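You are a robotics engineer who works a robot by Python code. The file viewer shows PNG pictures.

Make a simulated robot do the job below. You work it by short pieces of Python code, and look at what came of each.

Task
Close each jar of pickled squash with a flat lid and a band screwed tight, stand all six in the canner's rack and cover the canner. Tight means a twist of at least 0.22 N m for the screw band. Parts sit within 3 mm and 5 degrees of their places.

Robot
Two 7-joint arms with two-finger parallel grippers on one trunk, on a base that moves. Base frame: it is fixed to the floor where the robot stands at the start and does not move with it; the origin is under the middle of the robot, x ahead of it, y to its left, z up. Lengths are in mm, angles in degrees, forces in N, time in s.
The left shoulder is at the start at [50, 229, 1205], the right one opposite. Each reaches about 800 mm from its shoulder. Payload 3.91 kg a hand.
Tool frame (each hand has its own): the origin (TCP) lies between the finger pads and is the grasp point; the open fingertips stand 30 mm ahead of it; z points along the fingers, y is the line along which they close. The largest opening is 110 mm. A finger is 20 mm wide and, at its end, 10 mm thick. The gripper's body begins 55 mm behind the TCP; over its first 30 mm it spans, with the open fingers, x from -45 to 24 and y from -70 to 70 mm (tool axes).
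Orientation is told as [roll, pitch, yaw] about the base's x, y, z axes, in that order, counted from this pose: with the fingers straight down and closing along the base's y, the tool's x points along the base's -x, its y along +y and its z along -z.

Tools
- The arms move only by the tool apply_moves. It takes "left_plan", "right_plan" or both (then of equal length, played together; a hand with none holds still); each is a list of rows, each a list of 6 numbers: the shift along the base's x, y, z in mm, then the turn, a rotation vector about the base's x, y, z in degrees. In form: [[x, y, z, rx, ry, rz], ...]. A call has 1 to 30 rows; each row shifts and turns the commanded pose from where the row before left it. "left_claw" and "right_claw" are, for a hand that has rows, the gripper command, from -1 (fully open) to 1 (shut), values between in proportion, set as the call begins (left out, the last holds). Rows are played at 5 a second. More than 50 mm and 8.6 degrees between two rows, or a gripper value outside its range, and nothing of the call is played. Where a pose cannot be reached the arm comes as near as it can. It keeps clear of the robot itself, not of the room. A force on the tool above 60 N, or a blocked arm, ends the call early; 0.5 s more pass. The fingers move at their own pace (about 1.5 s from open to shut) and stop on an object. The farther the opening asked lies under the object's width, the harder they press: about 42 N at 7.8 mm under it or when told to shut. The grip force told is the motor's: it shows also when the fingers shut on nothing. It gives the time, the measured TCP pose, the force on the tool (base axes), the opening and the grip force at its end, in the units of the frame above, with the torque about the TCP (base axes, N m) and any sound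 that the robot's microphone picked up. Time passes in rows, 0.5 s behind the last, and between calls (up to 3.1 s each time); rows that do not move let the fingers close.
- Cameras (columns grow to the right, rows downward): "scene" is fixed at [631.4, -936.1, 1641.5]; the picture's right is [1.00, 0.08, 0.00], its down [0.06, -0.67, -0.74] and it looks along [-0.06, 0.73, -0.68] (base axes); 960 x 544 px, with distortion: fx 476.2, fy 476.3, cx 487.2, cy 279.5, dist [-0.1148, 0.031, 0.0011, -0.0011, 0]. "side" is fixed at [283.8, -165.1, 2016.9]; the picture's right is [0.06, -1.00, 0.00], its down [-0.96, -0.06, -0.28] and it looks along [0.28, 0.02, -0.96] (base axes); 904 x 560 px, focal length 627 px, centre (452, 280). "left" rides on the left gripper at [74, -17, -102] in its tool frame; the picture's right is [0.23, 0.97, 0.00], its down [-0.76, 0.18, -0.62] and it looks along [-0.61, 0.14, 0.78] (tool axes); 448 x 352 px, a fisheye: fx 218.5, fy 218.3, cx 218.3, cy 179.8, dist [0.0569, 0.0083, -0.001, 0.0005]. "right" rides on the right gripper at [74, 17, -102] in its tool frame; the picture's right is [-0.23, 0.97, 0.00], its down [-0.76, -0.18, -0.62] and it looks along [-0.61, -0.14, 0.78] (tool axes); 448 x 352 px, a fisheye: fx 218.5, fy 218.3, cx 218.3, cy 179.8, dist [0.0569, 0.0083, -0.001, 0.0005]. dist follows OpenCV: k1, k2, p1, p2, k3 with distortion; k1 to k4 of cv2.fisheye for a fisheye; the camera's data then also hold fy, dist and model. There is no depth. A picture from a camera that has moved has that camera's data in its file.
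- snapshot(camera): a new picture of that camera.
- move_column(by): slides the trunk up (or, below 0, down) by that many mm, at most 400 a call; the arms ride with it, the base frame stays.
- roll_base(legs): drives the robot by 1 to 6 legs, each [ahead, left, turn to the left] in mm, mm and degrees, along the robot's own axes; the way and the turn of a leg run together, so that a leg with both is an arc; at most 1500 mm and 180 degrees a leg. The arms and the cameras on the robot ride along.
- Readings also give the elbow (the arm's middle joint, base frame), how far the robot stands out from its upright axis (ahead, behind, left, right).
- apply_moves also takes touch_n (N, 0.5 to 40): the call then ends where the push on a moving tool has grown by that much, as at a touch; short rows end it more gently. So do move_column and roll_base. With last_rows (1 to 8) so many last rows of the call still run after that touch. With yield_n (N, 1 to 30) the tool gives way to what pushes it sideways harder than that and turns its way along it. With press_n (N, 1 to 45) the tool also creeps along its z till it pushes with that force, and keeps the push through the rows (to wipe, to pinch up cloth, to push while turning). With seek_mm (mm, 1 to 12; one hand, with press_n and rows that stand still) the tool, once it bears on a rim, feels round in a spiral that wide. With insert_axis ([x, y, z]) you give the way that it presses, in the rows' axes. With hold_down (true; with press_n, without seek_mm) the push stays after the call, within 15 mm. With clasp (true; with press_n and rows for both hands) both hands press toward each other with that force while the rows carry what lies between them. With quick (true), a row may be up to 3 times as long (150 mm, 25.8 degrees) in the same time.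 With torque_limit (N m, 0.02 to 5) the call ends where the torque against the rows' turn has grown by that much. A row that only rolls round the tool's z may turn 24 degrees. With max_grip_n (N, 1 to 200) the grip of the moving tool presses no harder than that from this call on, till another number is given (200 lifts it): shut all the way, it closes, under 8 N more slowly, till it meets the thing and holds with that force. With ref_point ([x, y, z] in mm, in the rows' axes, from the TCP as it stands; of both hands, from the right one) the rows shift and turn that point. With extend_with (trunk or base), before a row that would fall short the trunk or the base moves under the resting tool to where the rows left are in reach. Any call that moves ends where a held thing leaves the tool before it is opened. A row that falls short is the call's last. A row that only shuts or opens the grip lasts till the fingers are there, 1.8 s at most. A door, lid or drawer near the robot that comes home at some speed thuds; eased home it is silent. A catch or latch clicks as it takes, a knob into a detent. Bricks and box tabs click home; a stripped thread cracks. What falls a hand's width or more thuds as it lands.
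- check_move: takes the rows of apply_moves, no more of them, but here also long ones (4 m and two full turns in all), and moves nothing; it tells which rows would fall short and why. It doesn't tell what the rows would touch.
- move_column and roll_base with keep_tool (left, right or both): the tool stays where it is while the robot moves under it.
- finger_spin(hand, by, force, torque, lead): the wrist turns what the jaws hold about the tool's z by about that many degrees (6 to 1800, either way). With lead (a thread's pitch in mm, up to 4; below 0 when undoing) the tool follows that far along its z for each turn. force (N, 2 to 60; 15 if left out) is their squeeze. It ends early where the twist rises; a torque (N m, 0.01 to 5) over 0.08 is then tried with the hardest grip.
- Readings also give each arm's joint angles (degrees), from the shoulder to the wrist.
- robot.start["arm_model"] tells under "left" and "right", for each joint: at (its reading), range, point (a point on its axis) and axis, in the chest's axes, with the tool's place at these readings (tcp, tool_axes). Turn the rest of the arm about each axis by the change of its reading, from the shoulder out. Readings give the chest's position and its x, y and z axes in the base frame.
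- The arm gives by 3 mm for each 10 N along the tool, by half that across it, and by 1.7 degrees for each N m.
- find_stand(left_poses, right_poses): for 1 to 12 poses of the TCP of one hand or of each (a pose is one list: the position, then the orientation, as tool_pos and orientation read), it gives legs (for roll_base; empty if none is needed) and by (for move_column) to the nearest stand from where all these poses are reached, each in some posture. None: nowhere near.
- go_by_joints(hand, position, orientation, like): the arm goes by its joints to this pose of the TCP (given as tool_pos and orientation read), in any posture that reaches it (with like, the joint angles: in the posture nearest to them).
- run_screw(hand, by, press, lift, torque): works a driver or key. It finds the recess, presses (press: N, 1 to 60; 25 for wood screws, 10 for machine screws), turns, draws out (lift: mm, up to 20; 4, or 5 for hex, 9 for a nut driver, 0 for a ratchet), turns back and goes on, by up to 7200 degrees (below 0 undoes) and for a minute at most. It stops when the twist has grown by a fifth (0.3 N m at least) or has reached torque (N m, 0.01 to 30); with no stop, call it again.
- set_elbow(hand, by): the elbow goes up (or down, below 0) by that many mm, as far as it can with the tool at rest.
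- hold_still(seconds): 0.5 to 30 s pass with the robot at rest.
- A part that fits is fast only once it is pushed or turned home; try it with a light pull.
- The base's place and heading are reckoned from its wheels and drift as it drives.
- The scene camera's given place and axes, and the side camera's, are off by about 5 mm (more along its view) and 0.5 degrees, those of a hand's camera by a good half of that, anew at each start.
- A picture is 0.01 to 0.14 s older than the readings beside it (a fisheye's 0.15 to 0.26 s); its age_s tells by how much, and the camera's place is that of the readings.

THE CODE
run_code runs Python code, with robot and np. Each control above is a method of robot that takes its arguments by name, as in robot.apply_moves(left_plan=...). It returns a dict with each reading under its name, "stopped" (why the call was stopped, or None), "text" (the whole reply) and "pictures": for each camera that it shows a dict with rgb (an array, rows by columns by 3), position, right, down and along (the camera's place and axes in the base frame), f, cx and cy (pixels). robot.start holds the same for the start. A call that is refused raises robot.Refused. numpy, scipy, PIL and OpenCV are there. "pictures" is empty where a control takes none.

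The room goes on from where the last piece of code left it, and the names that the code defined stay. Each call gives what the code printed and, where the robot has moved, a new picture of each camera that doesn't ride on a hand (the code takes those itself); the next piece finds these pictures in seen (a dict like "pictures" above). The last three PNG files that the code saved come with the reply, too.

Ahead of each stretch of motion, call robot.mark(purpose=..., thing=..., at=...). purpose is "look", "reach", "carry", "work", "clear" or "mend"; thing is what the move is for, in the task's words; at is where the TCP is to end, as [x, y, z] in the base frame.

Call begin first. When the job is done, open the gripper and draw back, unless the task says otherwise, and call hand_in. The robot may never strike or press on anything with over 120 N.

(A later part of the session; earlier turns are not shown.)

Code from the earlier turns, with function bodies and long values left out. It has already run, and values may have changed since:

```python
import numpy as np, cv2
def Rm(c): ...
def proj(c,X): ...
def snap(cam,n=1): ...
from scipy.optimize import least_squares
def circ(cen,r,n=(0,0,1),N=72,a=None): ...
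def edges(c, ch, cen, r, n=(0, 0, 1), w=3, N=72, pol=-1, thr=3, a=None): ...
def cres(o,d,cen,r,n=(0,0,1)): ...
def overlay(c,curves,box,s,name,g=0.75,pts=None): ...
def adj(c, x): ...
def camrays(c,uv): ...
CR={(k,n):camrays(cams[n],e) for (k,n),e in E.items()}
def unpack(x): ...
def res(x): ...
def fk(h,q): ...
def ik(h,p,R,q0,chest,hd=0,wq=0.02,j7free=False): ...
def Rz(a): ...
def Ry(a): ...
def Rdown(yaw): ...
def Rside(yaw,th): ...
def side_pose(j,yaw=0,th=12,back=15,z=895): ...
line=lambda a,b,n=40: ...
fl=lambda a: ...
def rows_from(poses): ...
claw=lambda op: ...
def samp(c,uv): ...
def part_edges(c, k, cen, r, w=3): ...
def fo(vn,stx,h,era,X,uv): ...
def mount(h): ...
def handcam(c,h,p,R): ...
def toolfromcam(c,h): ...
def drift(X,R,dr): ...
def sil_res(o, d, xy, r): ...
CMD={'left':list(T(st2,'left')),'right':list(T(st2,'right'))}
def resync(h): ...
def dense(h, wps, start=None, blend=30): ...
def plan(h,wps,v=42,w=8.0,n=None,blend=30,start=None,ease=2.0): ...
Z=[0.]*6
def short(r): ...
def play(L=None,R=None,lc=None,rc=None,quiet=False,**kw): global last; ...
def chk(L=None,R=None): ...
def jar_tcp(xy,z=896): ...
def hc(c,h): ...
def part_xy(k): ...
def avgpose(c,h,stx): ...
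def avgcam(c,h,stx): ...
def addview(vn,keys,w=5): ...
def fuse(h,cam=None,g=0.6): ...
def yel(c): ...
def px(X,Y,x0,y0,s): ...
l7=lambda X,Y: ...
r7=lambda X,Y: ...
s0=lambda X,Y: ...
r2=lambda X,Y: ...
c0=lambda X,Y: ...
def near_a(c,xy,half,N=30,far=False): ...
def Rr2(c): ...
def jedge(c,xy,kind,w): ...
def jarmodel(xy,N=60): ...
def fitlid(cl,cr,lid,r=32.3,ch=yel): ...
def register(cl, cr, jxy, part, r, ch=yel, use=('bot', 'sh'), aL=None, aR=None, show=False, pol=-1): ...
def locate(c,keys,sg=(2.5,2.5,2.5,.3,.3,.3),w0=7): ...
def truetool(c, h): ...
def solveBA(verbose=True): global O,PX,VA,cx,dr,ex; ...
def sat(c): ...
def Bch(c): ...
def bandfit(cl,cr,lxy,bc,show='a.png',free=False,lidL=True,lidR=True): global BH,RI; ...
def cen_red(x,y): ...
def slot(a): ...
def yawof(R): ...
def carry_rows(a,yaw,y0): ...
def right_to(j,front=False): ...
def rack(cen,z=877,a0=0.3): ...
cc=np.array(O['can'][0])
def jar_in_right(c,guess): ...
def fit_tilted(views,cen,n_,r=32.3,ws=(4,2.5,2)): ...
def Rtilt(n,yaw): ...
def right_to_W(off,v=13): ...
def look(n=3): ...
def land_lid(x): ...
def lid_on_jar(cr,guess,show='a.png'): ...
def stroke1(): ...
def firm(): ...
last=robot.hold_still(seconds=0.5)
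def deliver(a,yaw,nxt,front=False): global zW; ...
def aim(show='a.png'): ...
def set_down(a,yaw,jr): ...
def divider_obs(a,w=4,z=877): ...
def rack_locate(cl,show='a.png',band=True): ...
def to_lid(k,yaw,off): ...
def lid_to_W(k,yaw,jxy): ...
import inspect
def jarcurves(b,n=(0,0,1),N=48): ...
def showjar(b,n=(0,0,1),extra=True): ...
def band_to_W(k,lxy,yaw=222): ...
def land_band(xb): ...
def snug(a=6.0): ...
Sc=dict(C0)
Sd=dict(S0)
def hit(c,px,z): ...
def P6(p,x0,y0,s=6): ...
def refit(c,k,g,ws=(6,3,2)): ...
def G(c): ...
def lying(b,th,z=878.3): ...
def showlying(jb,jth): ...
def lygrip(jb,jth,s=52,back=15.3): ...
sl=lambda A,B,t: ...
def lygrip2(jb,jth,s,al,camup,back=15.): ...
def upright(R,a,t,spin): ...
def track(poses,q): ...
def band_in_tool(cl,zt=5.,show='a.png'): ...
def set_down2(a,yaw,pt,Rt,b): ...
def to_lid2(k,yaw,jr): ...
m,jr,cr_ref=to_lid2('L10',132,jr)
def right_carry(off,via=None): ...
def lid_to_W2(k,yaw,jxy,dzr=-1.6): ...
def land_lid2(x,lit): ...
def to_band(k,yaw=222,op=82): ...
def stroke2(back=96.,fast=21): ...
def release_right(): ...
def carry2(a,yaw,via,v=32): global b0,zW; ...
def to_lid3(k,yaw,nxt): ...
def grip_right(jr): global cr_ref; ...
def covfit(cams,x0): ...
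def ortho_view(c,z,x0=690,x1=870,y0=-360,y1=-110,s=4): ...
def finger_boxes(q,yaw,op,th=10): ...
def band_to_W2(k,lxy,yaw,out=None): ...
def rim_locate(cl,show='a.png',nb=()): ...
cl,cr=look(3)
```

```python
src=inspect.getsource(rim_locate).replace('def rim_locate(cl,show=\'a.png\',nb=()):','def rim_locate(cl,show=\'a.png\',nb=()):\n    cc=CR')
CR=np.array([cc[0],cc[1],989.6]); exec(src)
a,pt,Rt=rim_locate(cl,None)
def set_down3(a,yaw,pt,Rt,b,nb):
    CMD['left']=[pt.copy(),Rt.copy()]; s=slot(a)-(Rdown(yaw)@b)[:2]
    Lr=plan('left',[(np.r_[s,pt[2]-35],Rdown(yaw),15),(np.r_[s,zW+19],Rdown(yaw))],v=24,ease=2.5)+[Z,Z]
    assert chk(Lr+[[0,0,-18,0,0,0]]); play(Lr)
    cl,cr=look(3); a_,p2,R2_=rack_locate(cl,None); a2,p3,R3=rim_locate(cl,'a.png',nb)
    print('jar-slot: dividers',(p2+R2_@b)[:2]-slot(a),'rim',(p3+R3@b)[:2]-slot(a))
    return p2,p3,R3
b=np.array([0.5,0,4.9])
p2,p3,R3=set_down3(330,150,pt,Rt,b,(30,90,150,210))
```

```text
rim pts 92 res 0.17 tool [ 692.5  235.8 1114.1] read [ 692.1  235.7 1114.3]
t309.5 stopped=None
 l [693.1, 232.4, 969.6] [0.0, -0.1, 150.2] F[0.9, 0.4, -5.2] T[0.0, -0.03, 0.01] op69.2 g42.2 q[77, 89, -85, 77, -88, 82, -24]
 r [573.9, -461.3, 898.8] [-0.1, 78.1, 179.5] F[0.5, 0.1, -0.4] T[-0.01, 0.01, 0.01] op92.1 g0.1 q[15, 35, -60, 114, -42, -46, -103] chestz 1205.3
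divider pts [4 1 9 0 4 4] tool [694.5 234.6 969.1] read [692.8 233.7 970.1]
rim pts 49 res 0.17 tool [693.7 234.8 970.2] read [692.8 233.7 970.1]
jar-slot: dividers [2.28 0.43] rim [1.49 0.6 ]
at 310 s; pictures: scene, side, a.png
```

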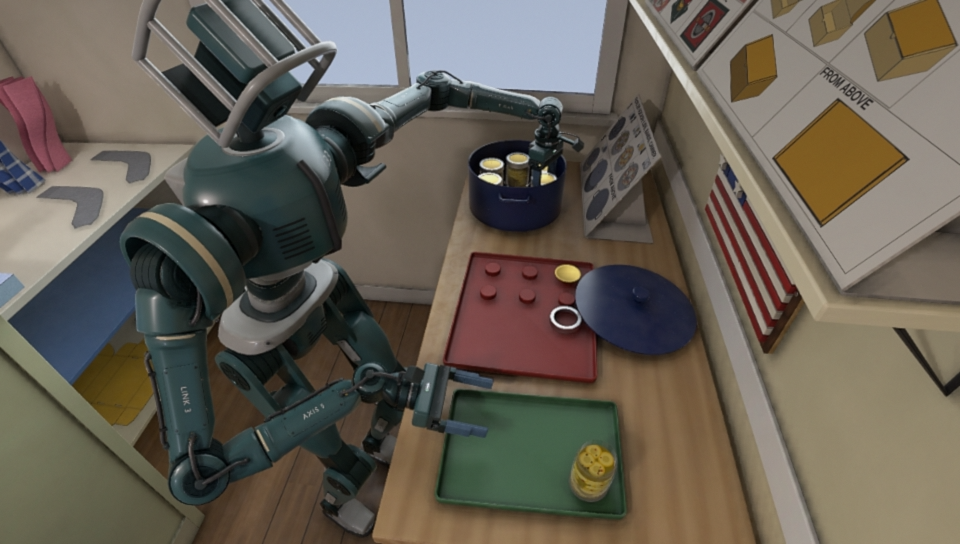

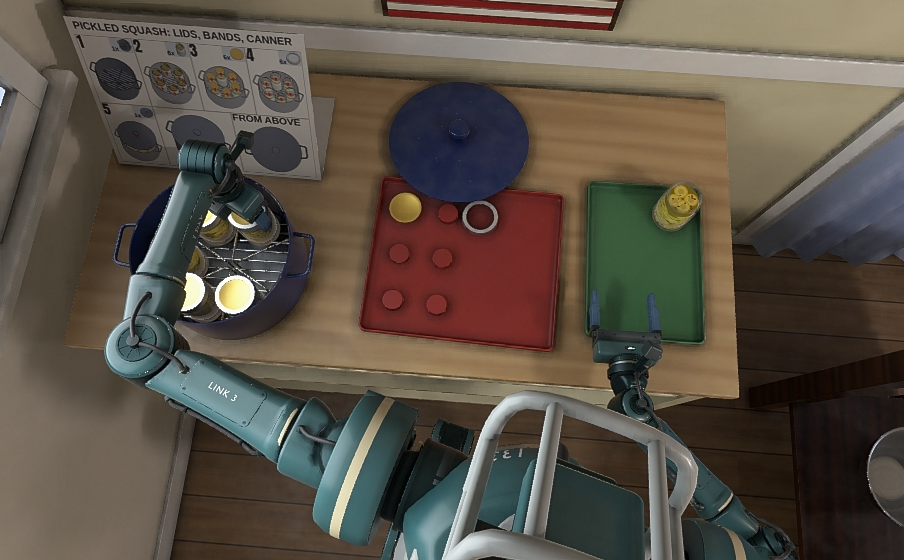

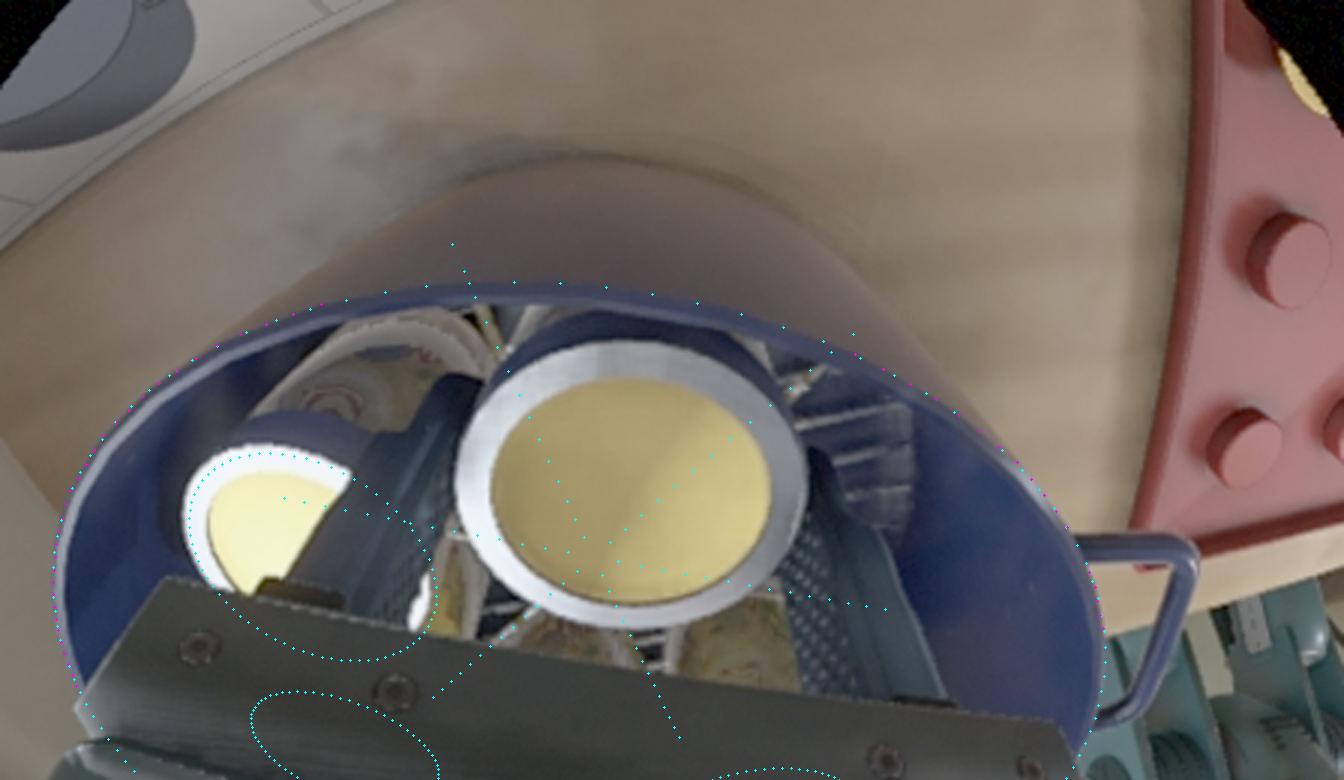

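```python
def touch_down(a,d,b,nb):
    play([fl([d[0],d[1],-2.5,0,0,0])]+[[0,0,-2.5,0,0,0]]*6+[[0,0,-0.8,0,0,0]]*2,touch_n=2.5,last_rows=2)
    cl,cr=look(3); a2,p3,R3=rim_locate(cl,'a.png',nb); print('jar-slot',(p3+R3@b)[:2]-slot(a),'rise',p3[2]-zW)
    CMD['left']=[p3.copy(),R3.copy()]
touch_down(330,[-1.1,0.0],b,(30,))
```

```text
t311.9 stopped=None
 l [691.8, 233.8, 960.1] [0.0, -0.2, 150.3] F[-0.1, 0.5, -1.4] T[0.02, 0.05, 0.01] op69.2 g42.0 q[76, 89, -86, 76, -88, 80, -25]
 r [573.7, -461.4, 898.9] [-0.2, 78.2, 179.5] F[-0.2, -0.3, 0.0] T[0.01, 0.04, 0.03] op92.1 g0.0 q[15, 35, -60, 114, -42, -46, -103] chestz 1205.4
  ! a touch in row 7; it went on from row 8
rim pts 50 res 0.21 tool [691.9 234.9 959.3] read [691.7 234.2 959.8]
jar-slot [-0.3   0.73] rise 7.7795019576388995
at 312 s; pictures: scene, side, a.png
```

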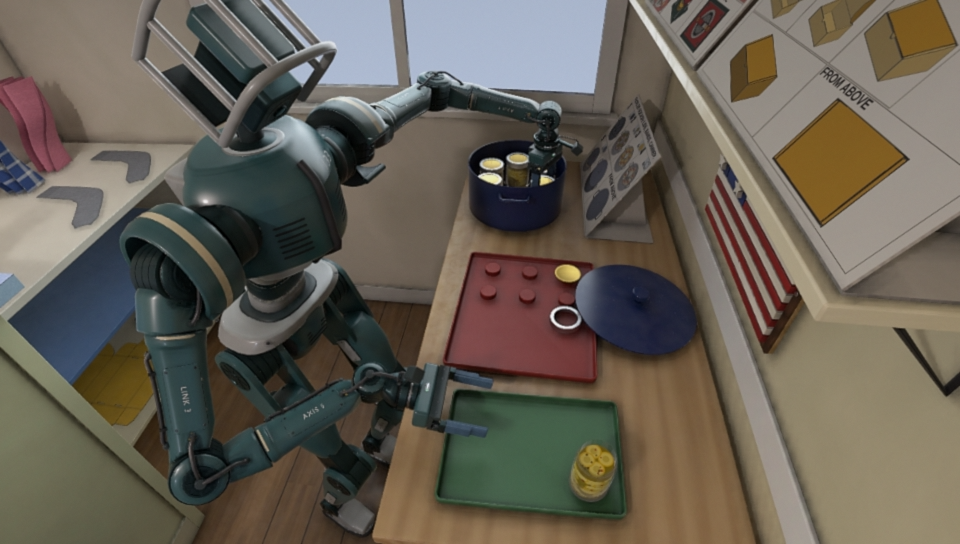

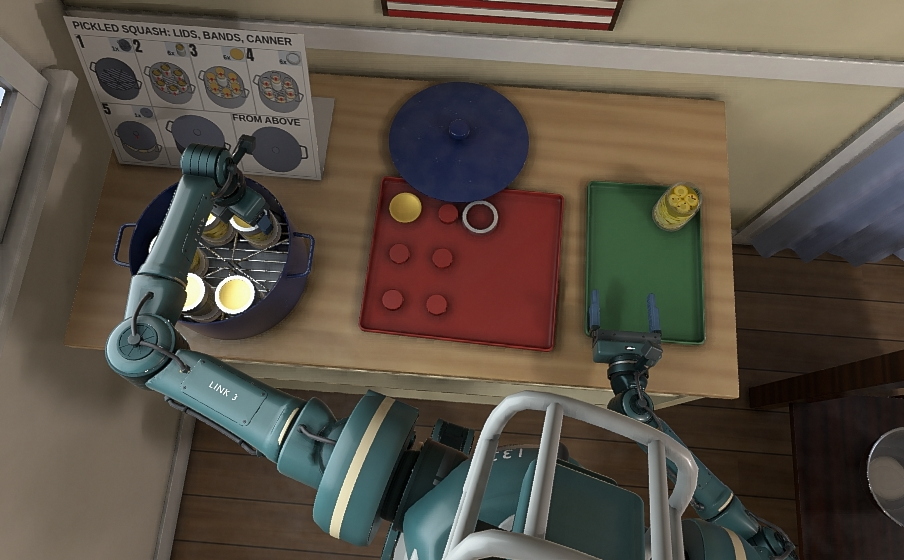

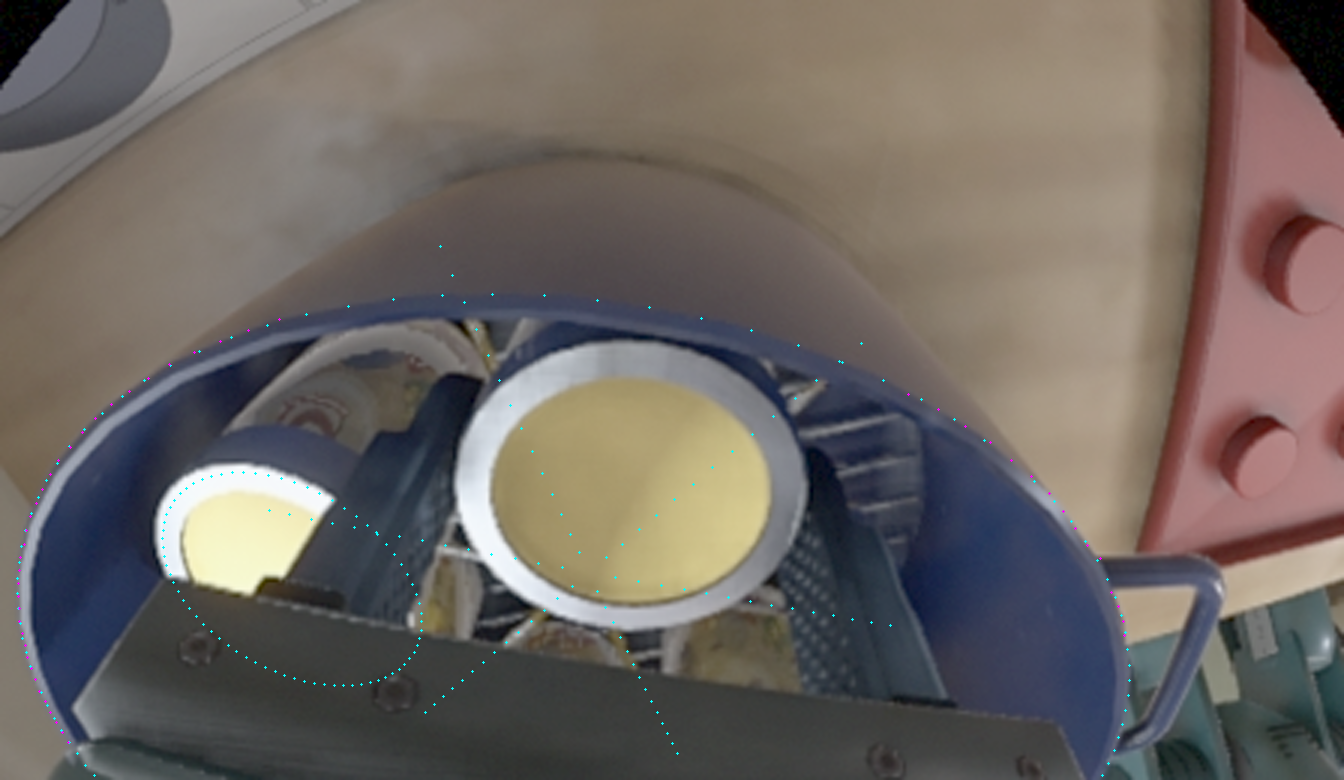

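```python
m,jr,cam_l=to_lid3('L02',126,'J12')
S6=snap('scene',4); C6=snap('side',4); Sc['rgb']=S6['rgb']; Sd['rgb']=C6['rgb']
overlay(Sd,[circ(CR,139.9,N=150)]+[circ([*slot(k),955.3],34.8,N=40) for k in (30,90,150,210,330)],(110,160,320,350),5,'c.png',1.3);
```

```text
18 15
t315.7 stopped=None
 l [758.8, -42.6, 913.7] [-0.2, -0.1, 125.9] F[1.2, -0.4, -0.9] T[0.01, -0.01, -0.03] op78.1 g0.1 q[72, 57, -82, 80, -99, 82, -13]
 r [772.9, -566.6, 900.0] [-0.2, 78.2, 179.9] F[0.3, 0.1, 0.1] T[0.02, 0.0, 0.02] op88.4 g0.0 q[42, 23, -57, 68, -31, -18, -100] chestz 1205.8
true-cmd [-1.41 -2.42 -0.57] 0.15 [('B02', 27), ('L02', 72)] [ -0.19  -0.49 125.52]
(array([ 785.64, -569.02]), array([13.61, -1.31]), np.float64(0.18156685836703446)) [ 772.02 -567.71  900.28]
at 316 s; pictures: scene, side, b.png, a.png, c.png
```

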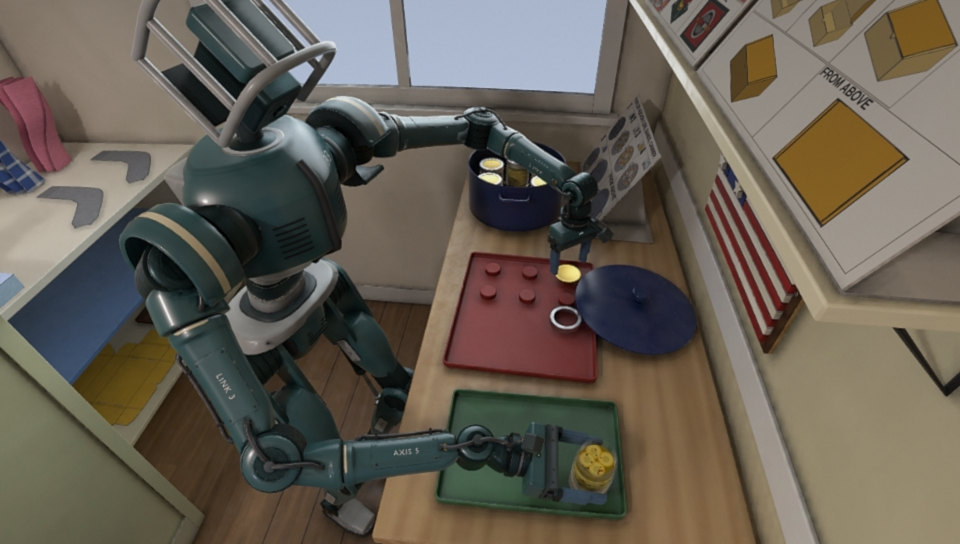

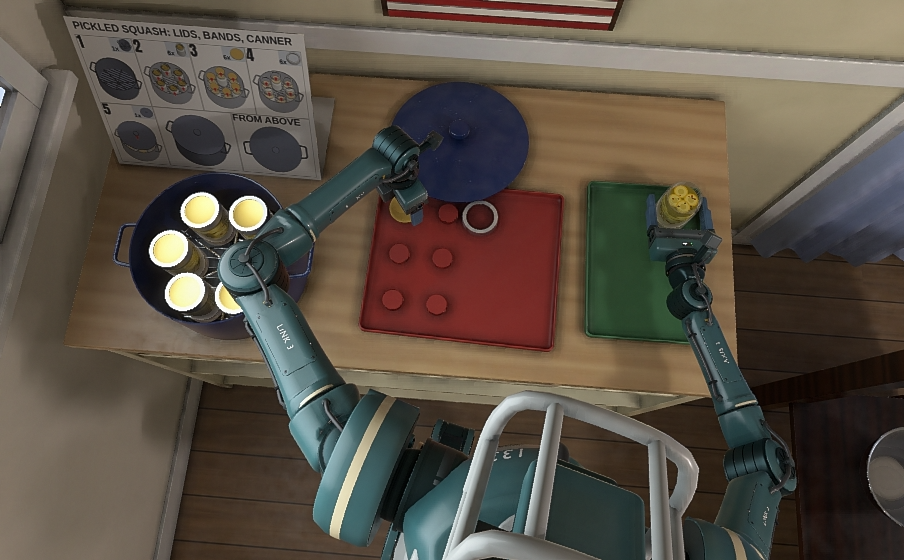

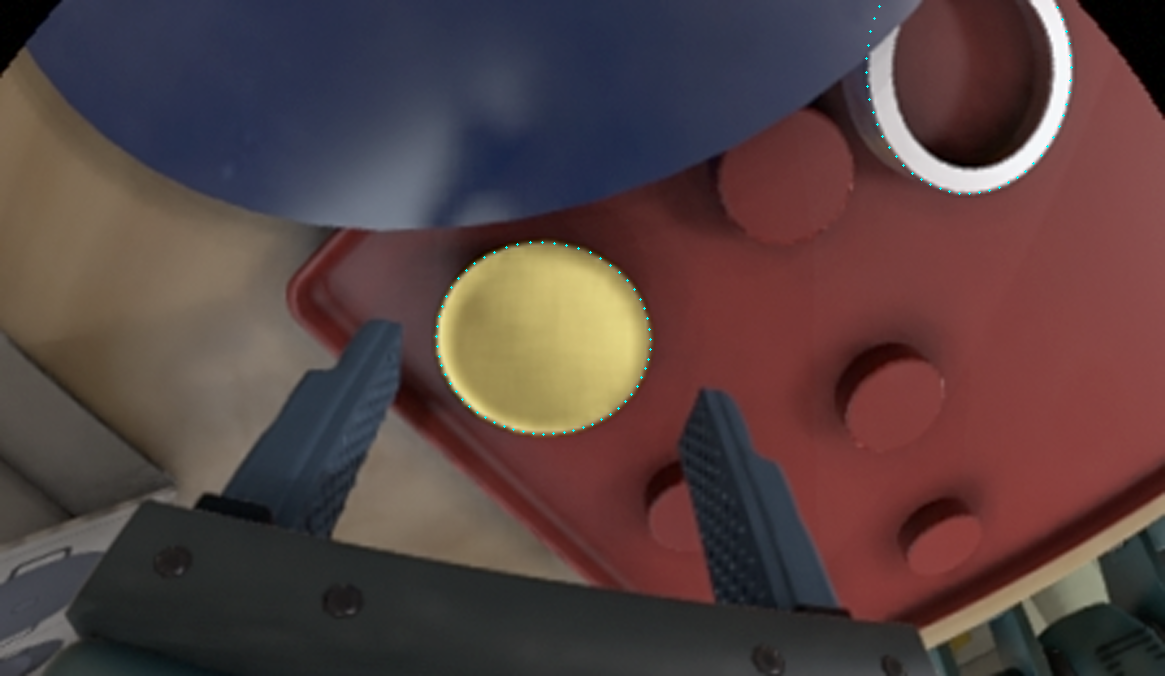

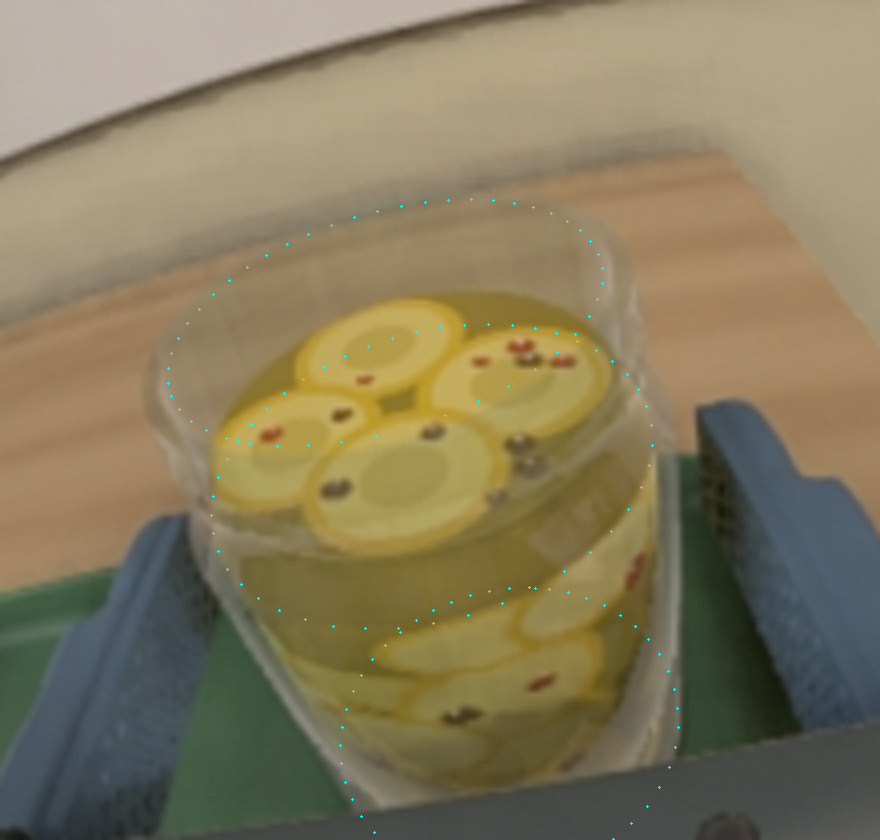

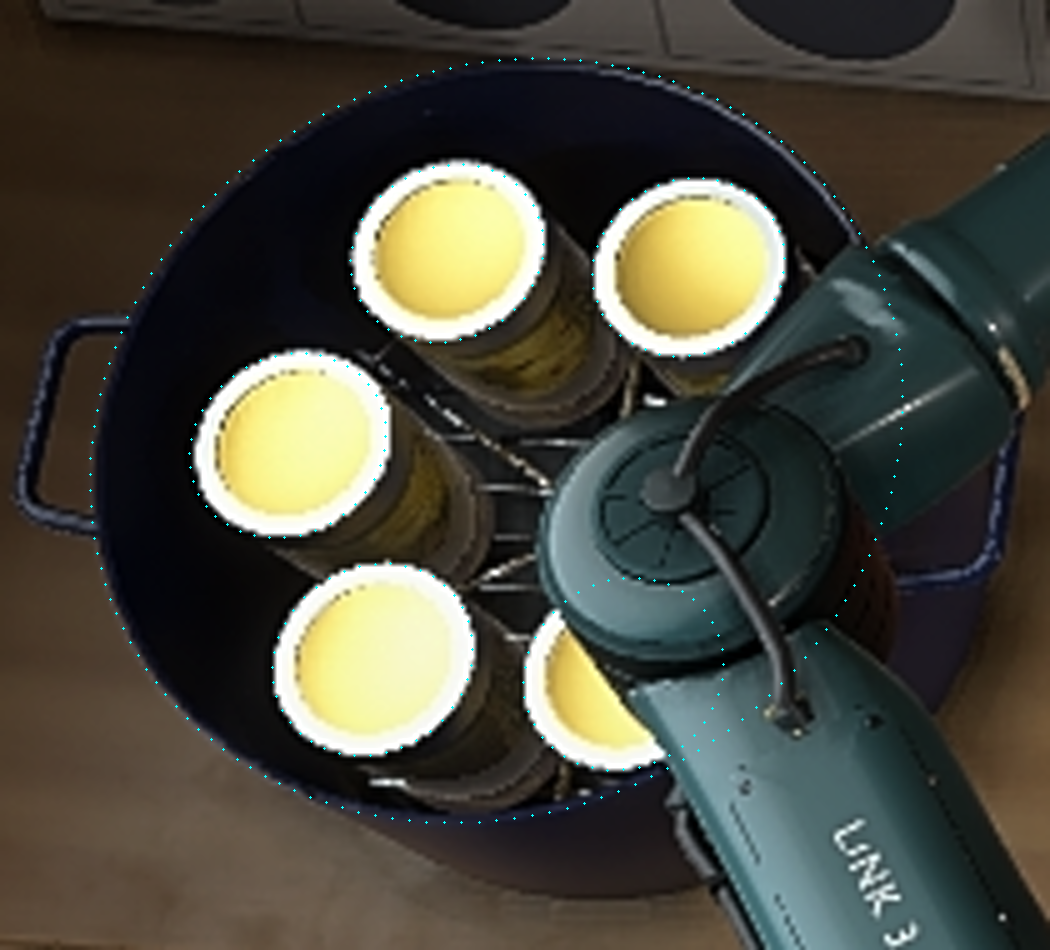

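```python
def grip_right(jr,dz=0.):
    global cr_ref
    robot.mark(purpose='reach',thing='next jar',at=last['right_tool_pos'])
    play(None,[fl([0,jr[1][1]-0.15,dz,0,0,0]),Z,Z,Z,Z],rc=1.0); assert 66<last['right_opening']<71 and last['right_grasp_force']>36
    cl,cr_ref=look(2); j2=jar_in_right(cr_ref,jr[0]); print(j2); return j2
jr=grip_right(jr,-0.8)
jr=right_carry(jr[1])
```

```text
t316.8 stopped=None
 l [758.9, -42.4, 914.2] [-0.2, -0.1, 125.9] F[-0.4, -0.8, -0.2] T[0.02, -0.01, 0.0] op78.1 g0.0 q[72, 57, -82, 80, -98, 82, -13]
 r [772.6, -569.1, 898.3] [-0.1, 78.2, 179.9] F[-0.4, -0.7, -1.6] T[-0.01, 0.03, 0.03] op68.4 g41.5 q[42, 22, -57, 68, -31, -18, -100] chestz 1205.8
(array([ 784.47, -568.52]), array([12.52,  0.48]), np.float64(0.11063757084736636))
23
t321.5 stopped=None
 l [759.1, -42.5, 914.1] [-0.2, -0.1, 125.9] F[0.4, -0.3, -0.3] T[0.02, 0.01, 0.0] op78.1 g0.1 q[72, 57, -82, 80, -98, 82, -13]
 r [572.9, -461.0, 899.6] [-0.2, 77.9, 179.7] F[-0.4, 0.3, -2.8] T[0.02, 0.05, 0.0] op68.4 g41.3 q[17, 36, -62, 114, -42, -47, -101] chestz 1205.0
(array([ 585.79, -460.94]), array([13.25,  0.4 ]), np.float64(0.1640256026017397)) [ 572.54 -461.34  899.17]
at 322 s; pictures: scene, side, a.png
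```

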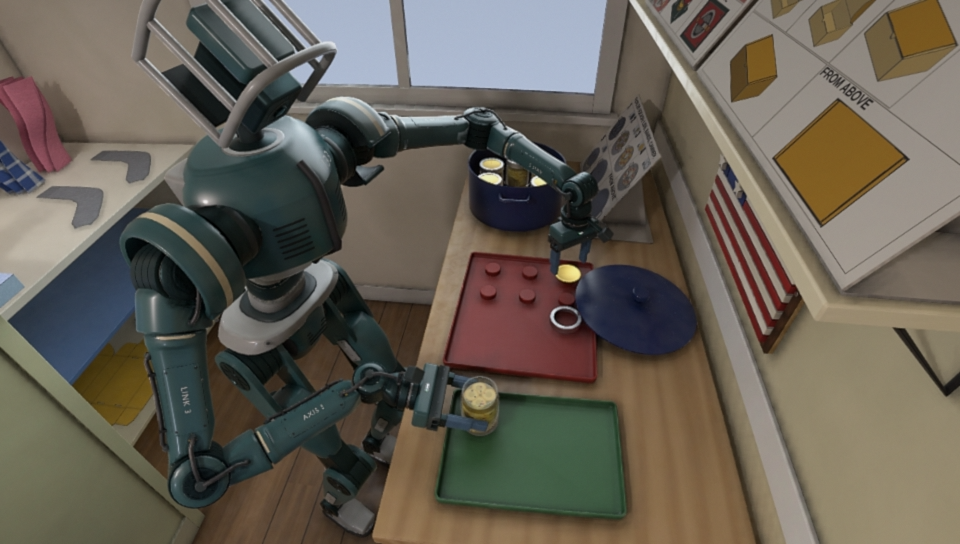

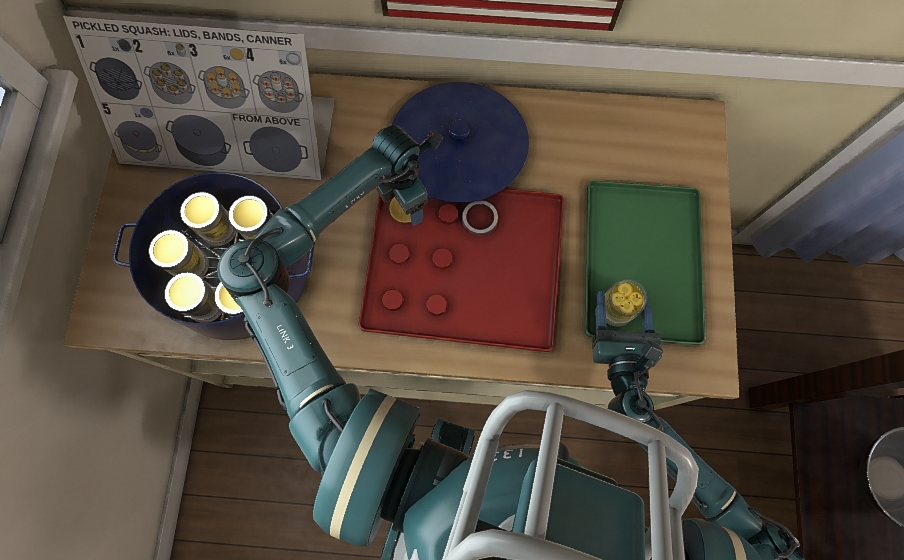

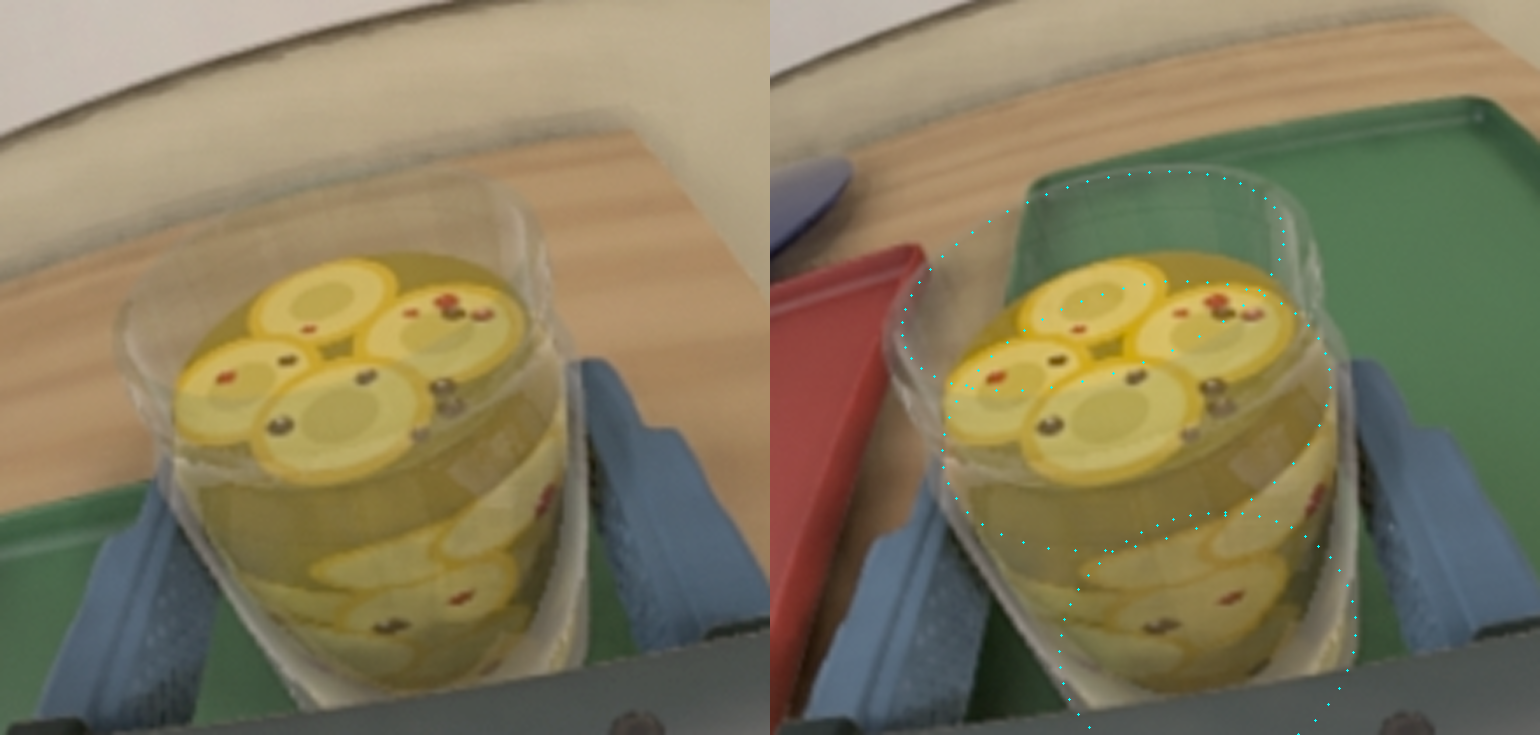

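```python
x,cl,cr=lid_to_W2('L02',126,jr[0],dzr=-1.2)
```

```text
t324.6 stopped=None
 l [761.3, -38.6, 888.5] [-0.2, 0.4, 126.3] F[0.0, 0.1, -0.4] T[0.01, 0.0, 0.0] op62.6 g11.2 q[69, 56, -82, 78, -99, 78, -14]
 r [573.0, -461.0, 899.5] [-0.1, 78.1, 179.8] F[-0.3, -0.9, -1.2] T[0.01, -0.08, 0.0] op68.4 g41.5 q[17, 35, -62, 114, -43, -47, -101] chestz 1205.0
t328.1 stopped=None
 l [586.4, -458.6, 982.8] [0.1, 0.5, -179.9] F[0.4, 1.0, 0.1] T[-0.03, -0.01, 0.01] op62.6 g11.5 q[80, 0, -83, 73, -102, 94, 90]
 r [573.1, -461.0, 899.5] [-0.1, 78.1, 179.8] F[-0.1, 0.9, -0.9] T[0.06, -0.07, 0.01] op68.4 g41.5 q[17, 35, -62, 114, -43, -46, -101] chestz 1207.6
jar [ 585.5 -461.2] part [ 587.6 -458.7  958.1] tilt [-1.2  0.6] off [2.15 2.49] res 0.34 [30, 23, 100, 86]
lid in tool [ 0.7 -0.1 25.9] [ 586.73 -458.76  984.04]
at 328 s; pictures: scene, side, a.png
```

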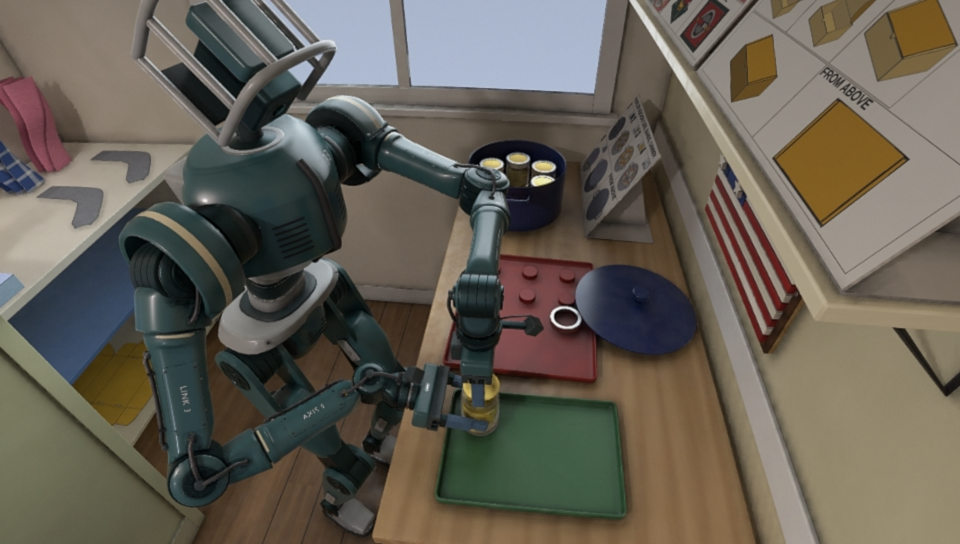

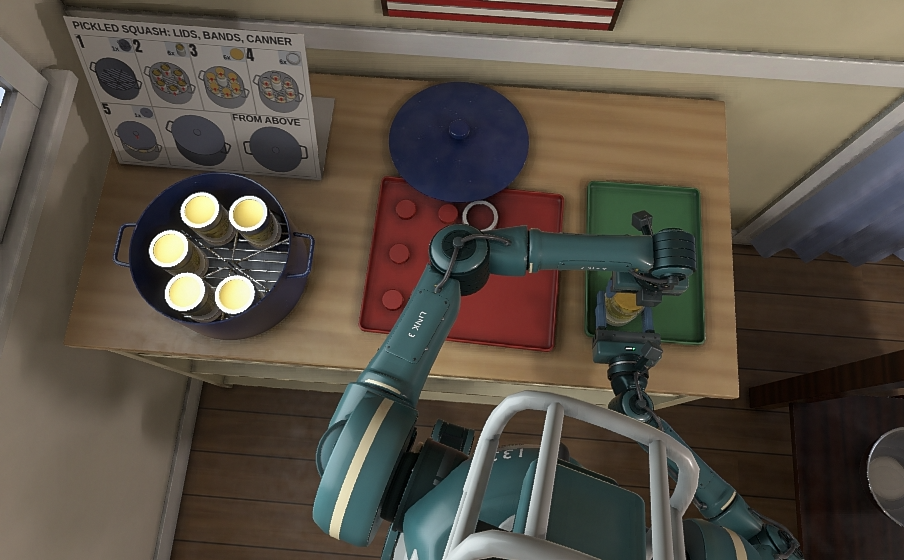

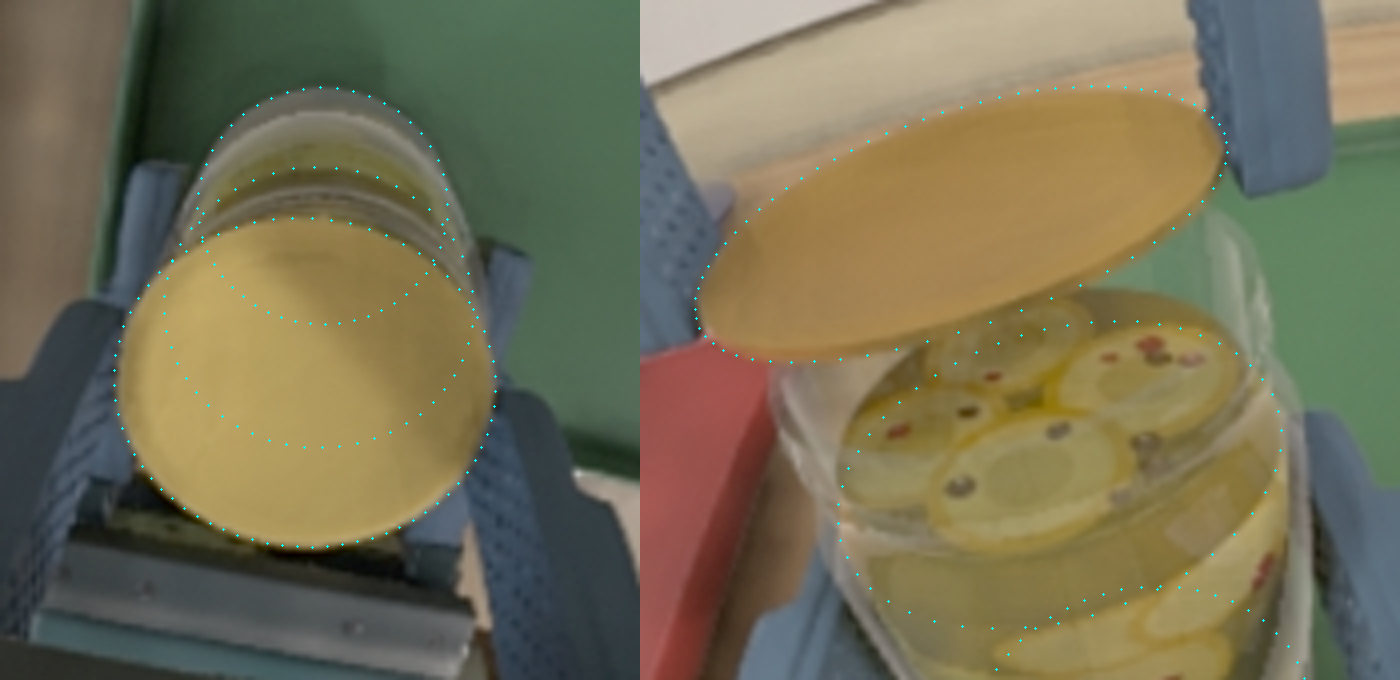

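```python
x_=x.copy(); x_[:2]+=[0.2,0.2]; x_[4]-=0.4
x=land_lid2(x_,26.3)
```

```text
t329.4 stopped=None
 l [585.1, -461.1, 972.9] [0.1, 0.5, -179.9] F[0.3, -0.4, 2.0] T[0.08, 0.01, 0.01] op62.6 g11.5 q[79, 0, -83, 72, -103, 93, 90]
 r [573.0, -461.0, 899.4] [0.0, 78.1, 179.8] F[0.9, 0.7, -1.2] T[0.0, -0.07, 0.06] op68.4 g41.4 q[17, 35, -62, 114, -43, -46, -101] chestz 1207.6
jar [ 585.3 -460.9] part [ 585.9 -461.6  948.5] tilt [0.1 0.2] off [ 0.62 -0.71] res 0.28 [30, 22, 100, 88]
at 329 s; pictures: scene, side, a.png
```

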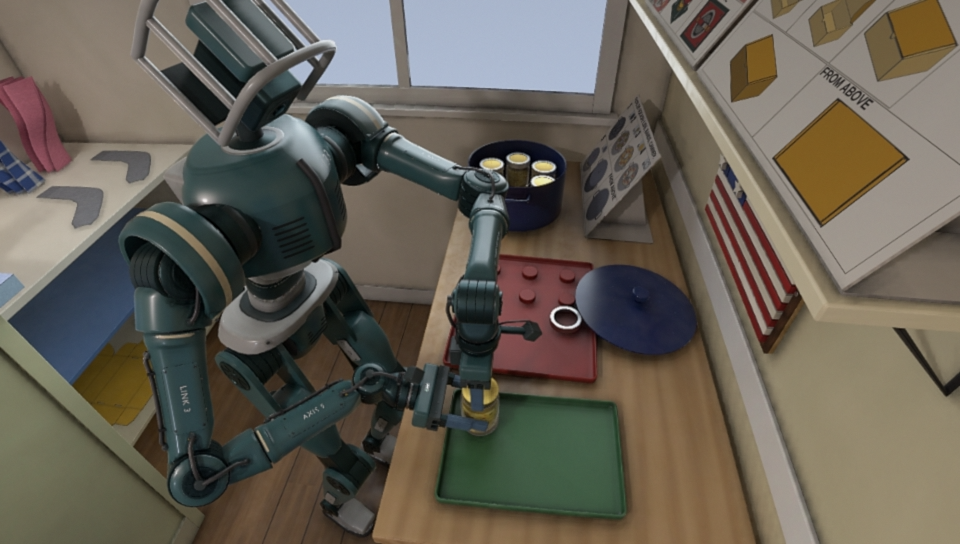

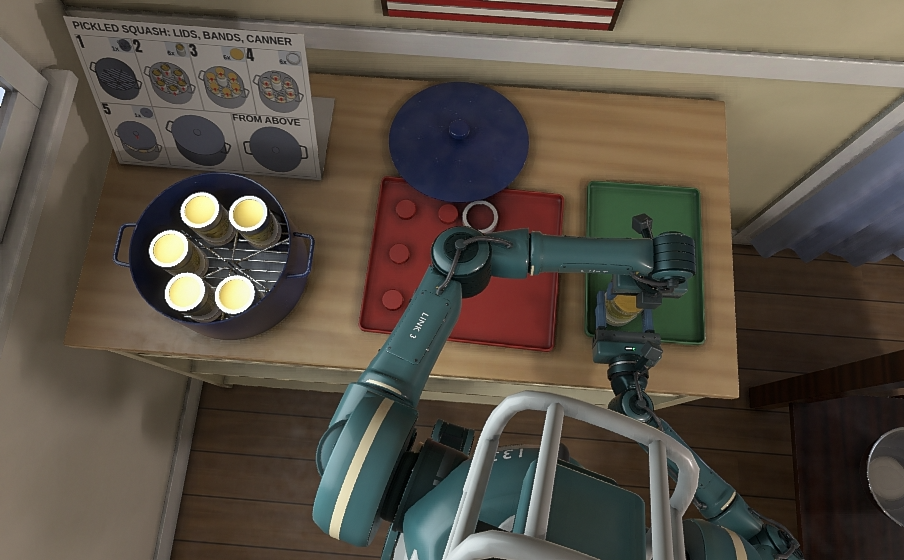

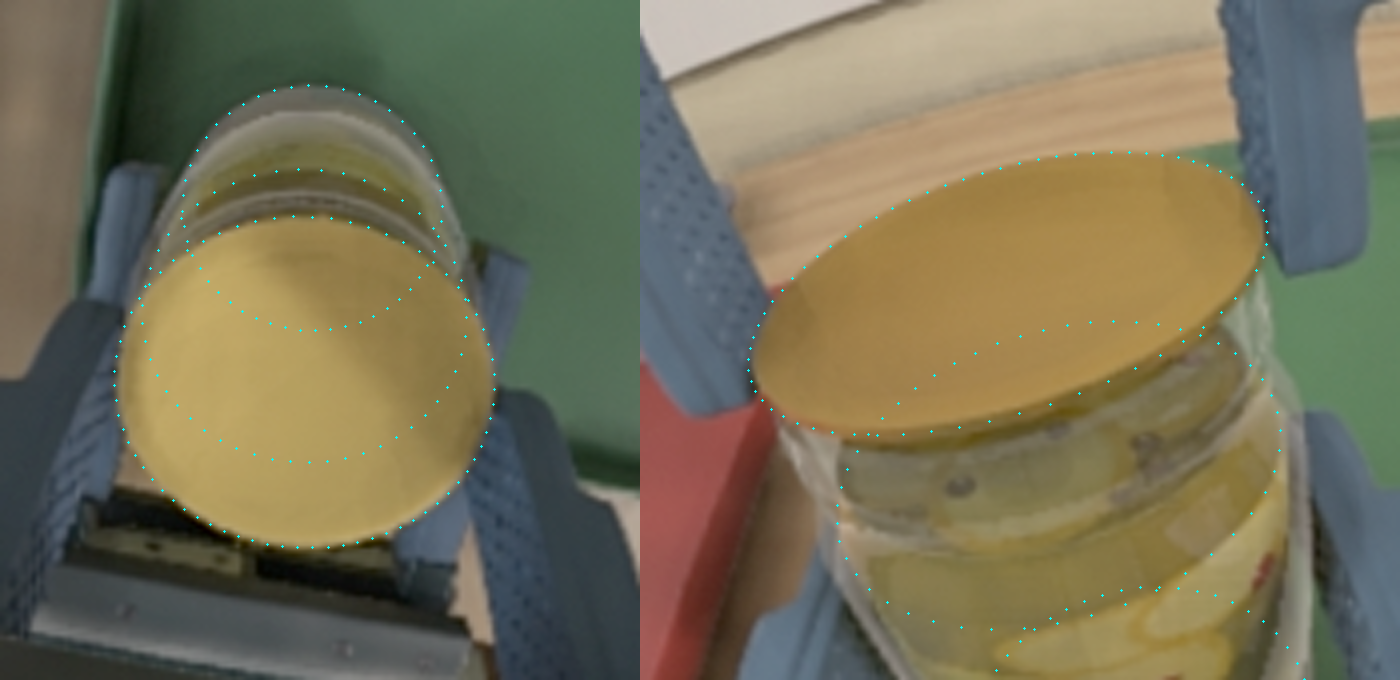

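```python
m,cam_b,cr=to_band('B02',yaw=216,op=81)
lxy,cen,n_=lid_on_jar(cr,x[:2]); print(x[:2],cen)
```

```text
t333.4 stopped=None
 l [749.7, -192.6, 907.7] [0.2, 0.5, -143.5] F[0.0, -0.4, -0.5] T[0.01, 0.02, 0.01] op80.4 g0.1 q[71, 38, -80, 76, -104, 85, 92]
 r [572.8, -461.1, 899.5] [0.0, 78.1, 179.8] F[-0.3, -0.8, 0.2] T[-0.01, -0.13, -0.01] op68.4 g41.5 q[17, 35, -62, 114, -43, -46, -101] chestz 1207.6
true-cmd [-1.59 -1.16 -1.57] 0.07 [('B02', 37)]
jar [ 586.1 -461. ] lid off [ 0.79 -0.64] z 945.5 tilt [0.1 0.2]
[ 585.31 -460.93] [ 586.88 -461.63  945.5 ]
at 333 s; pictures: scene, side, b.png, a.png
```

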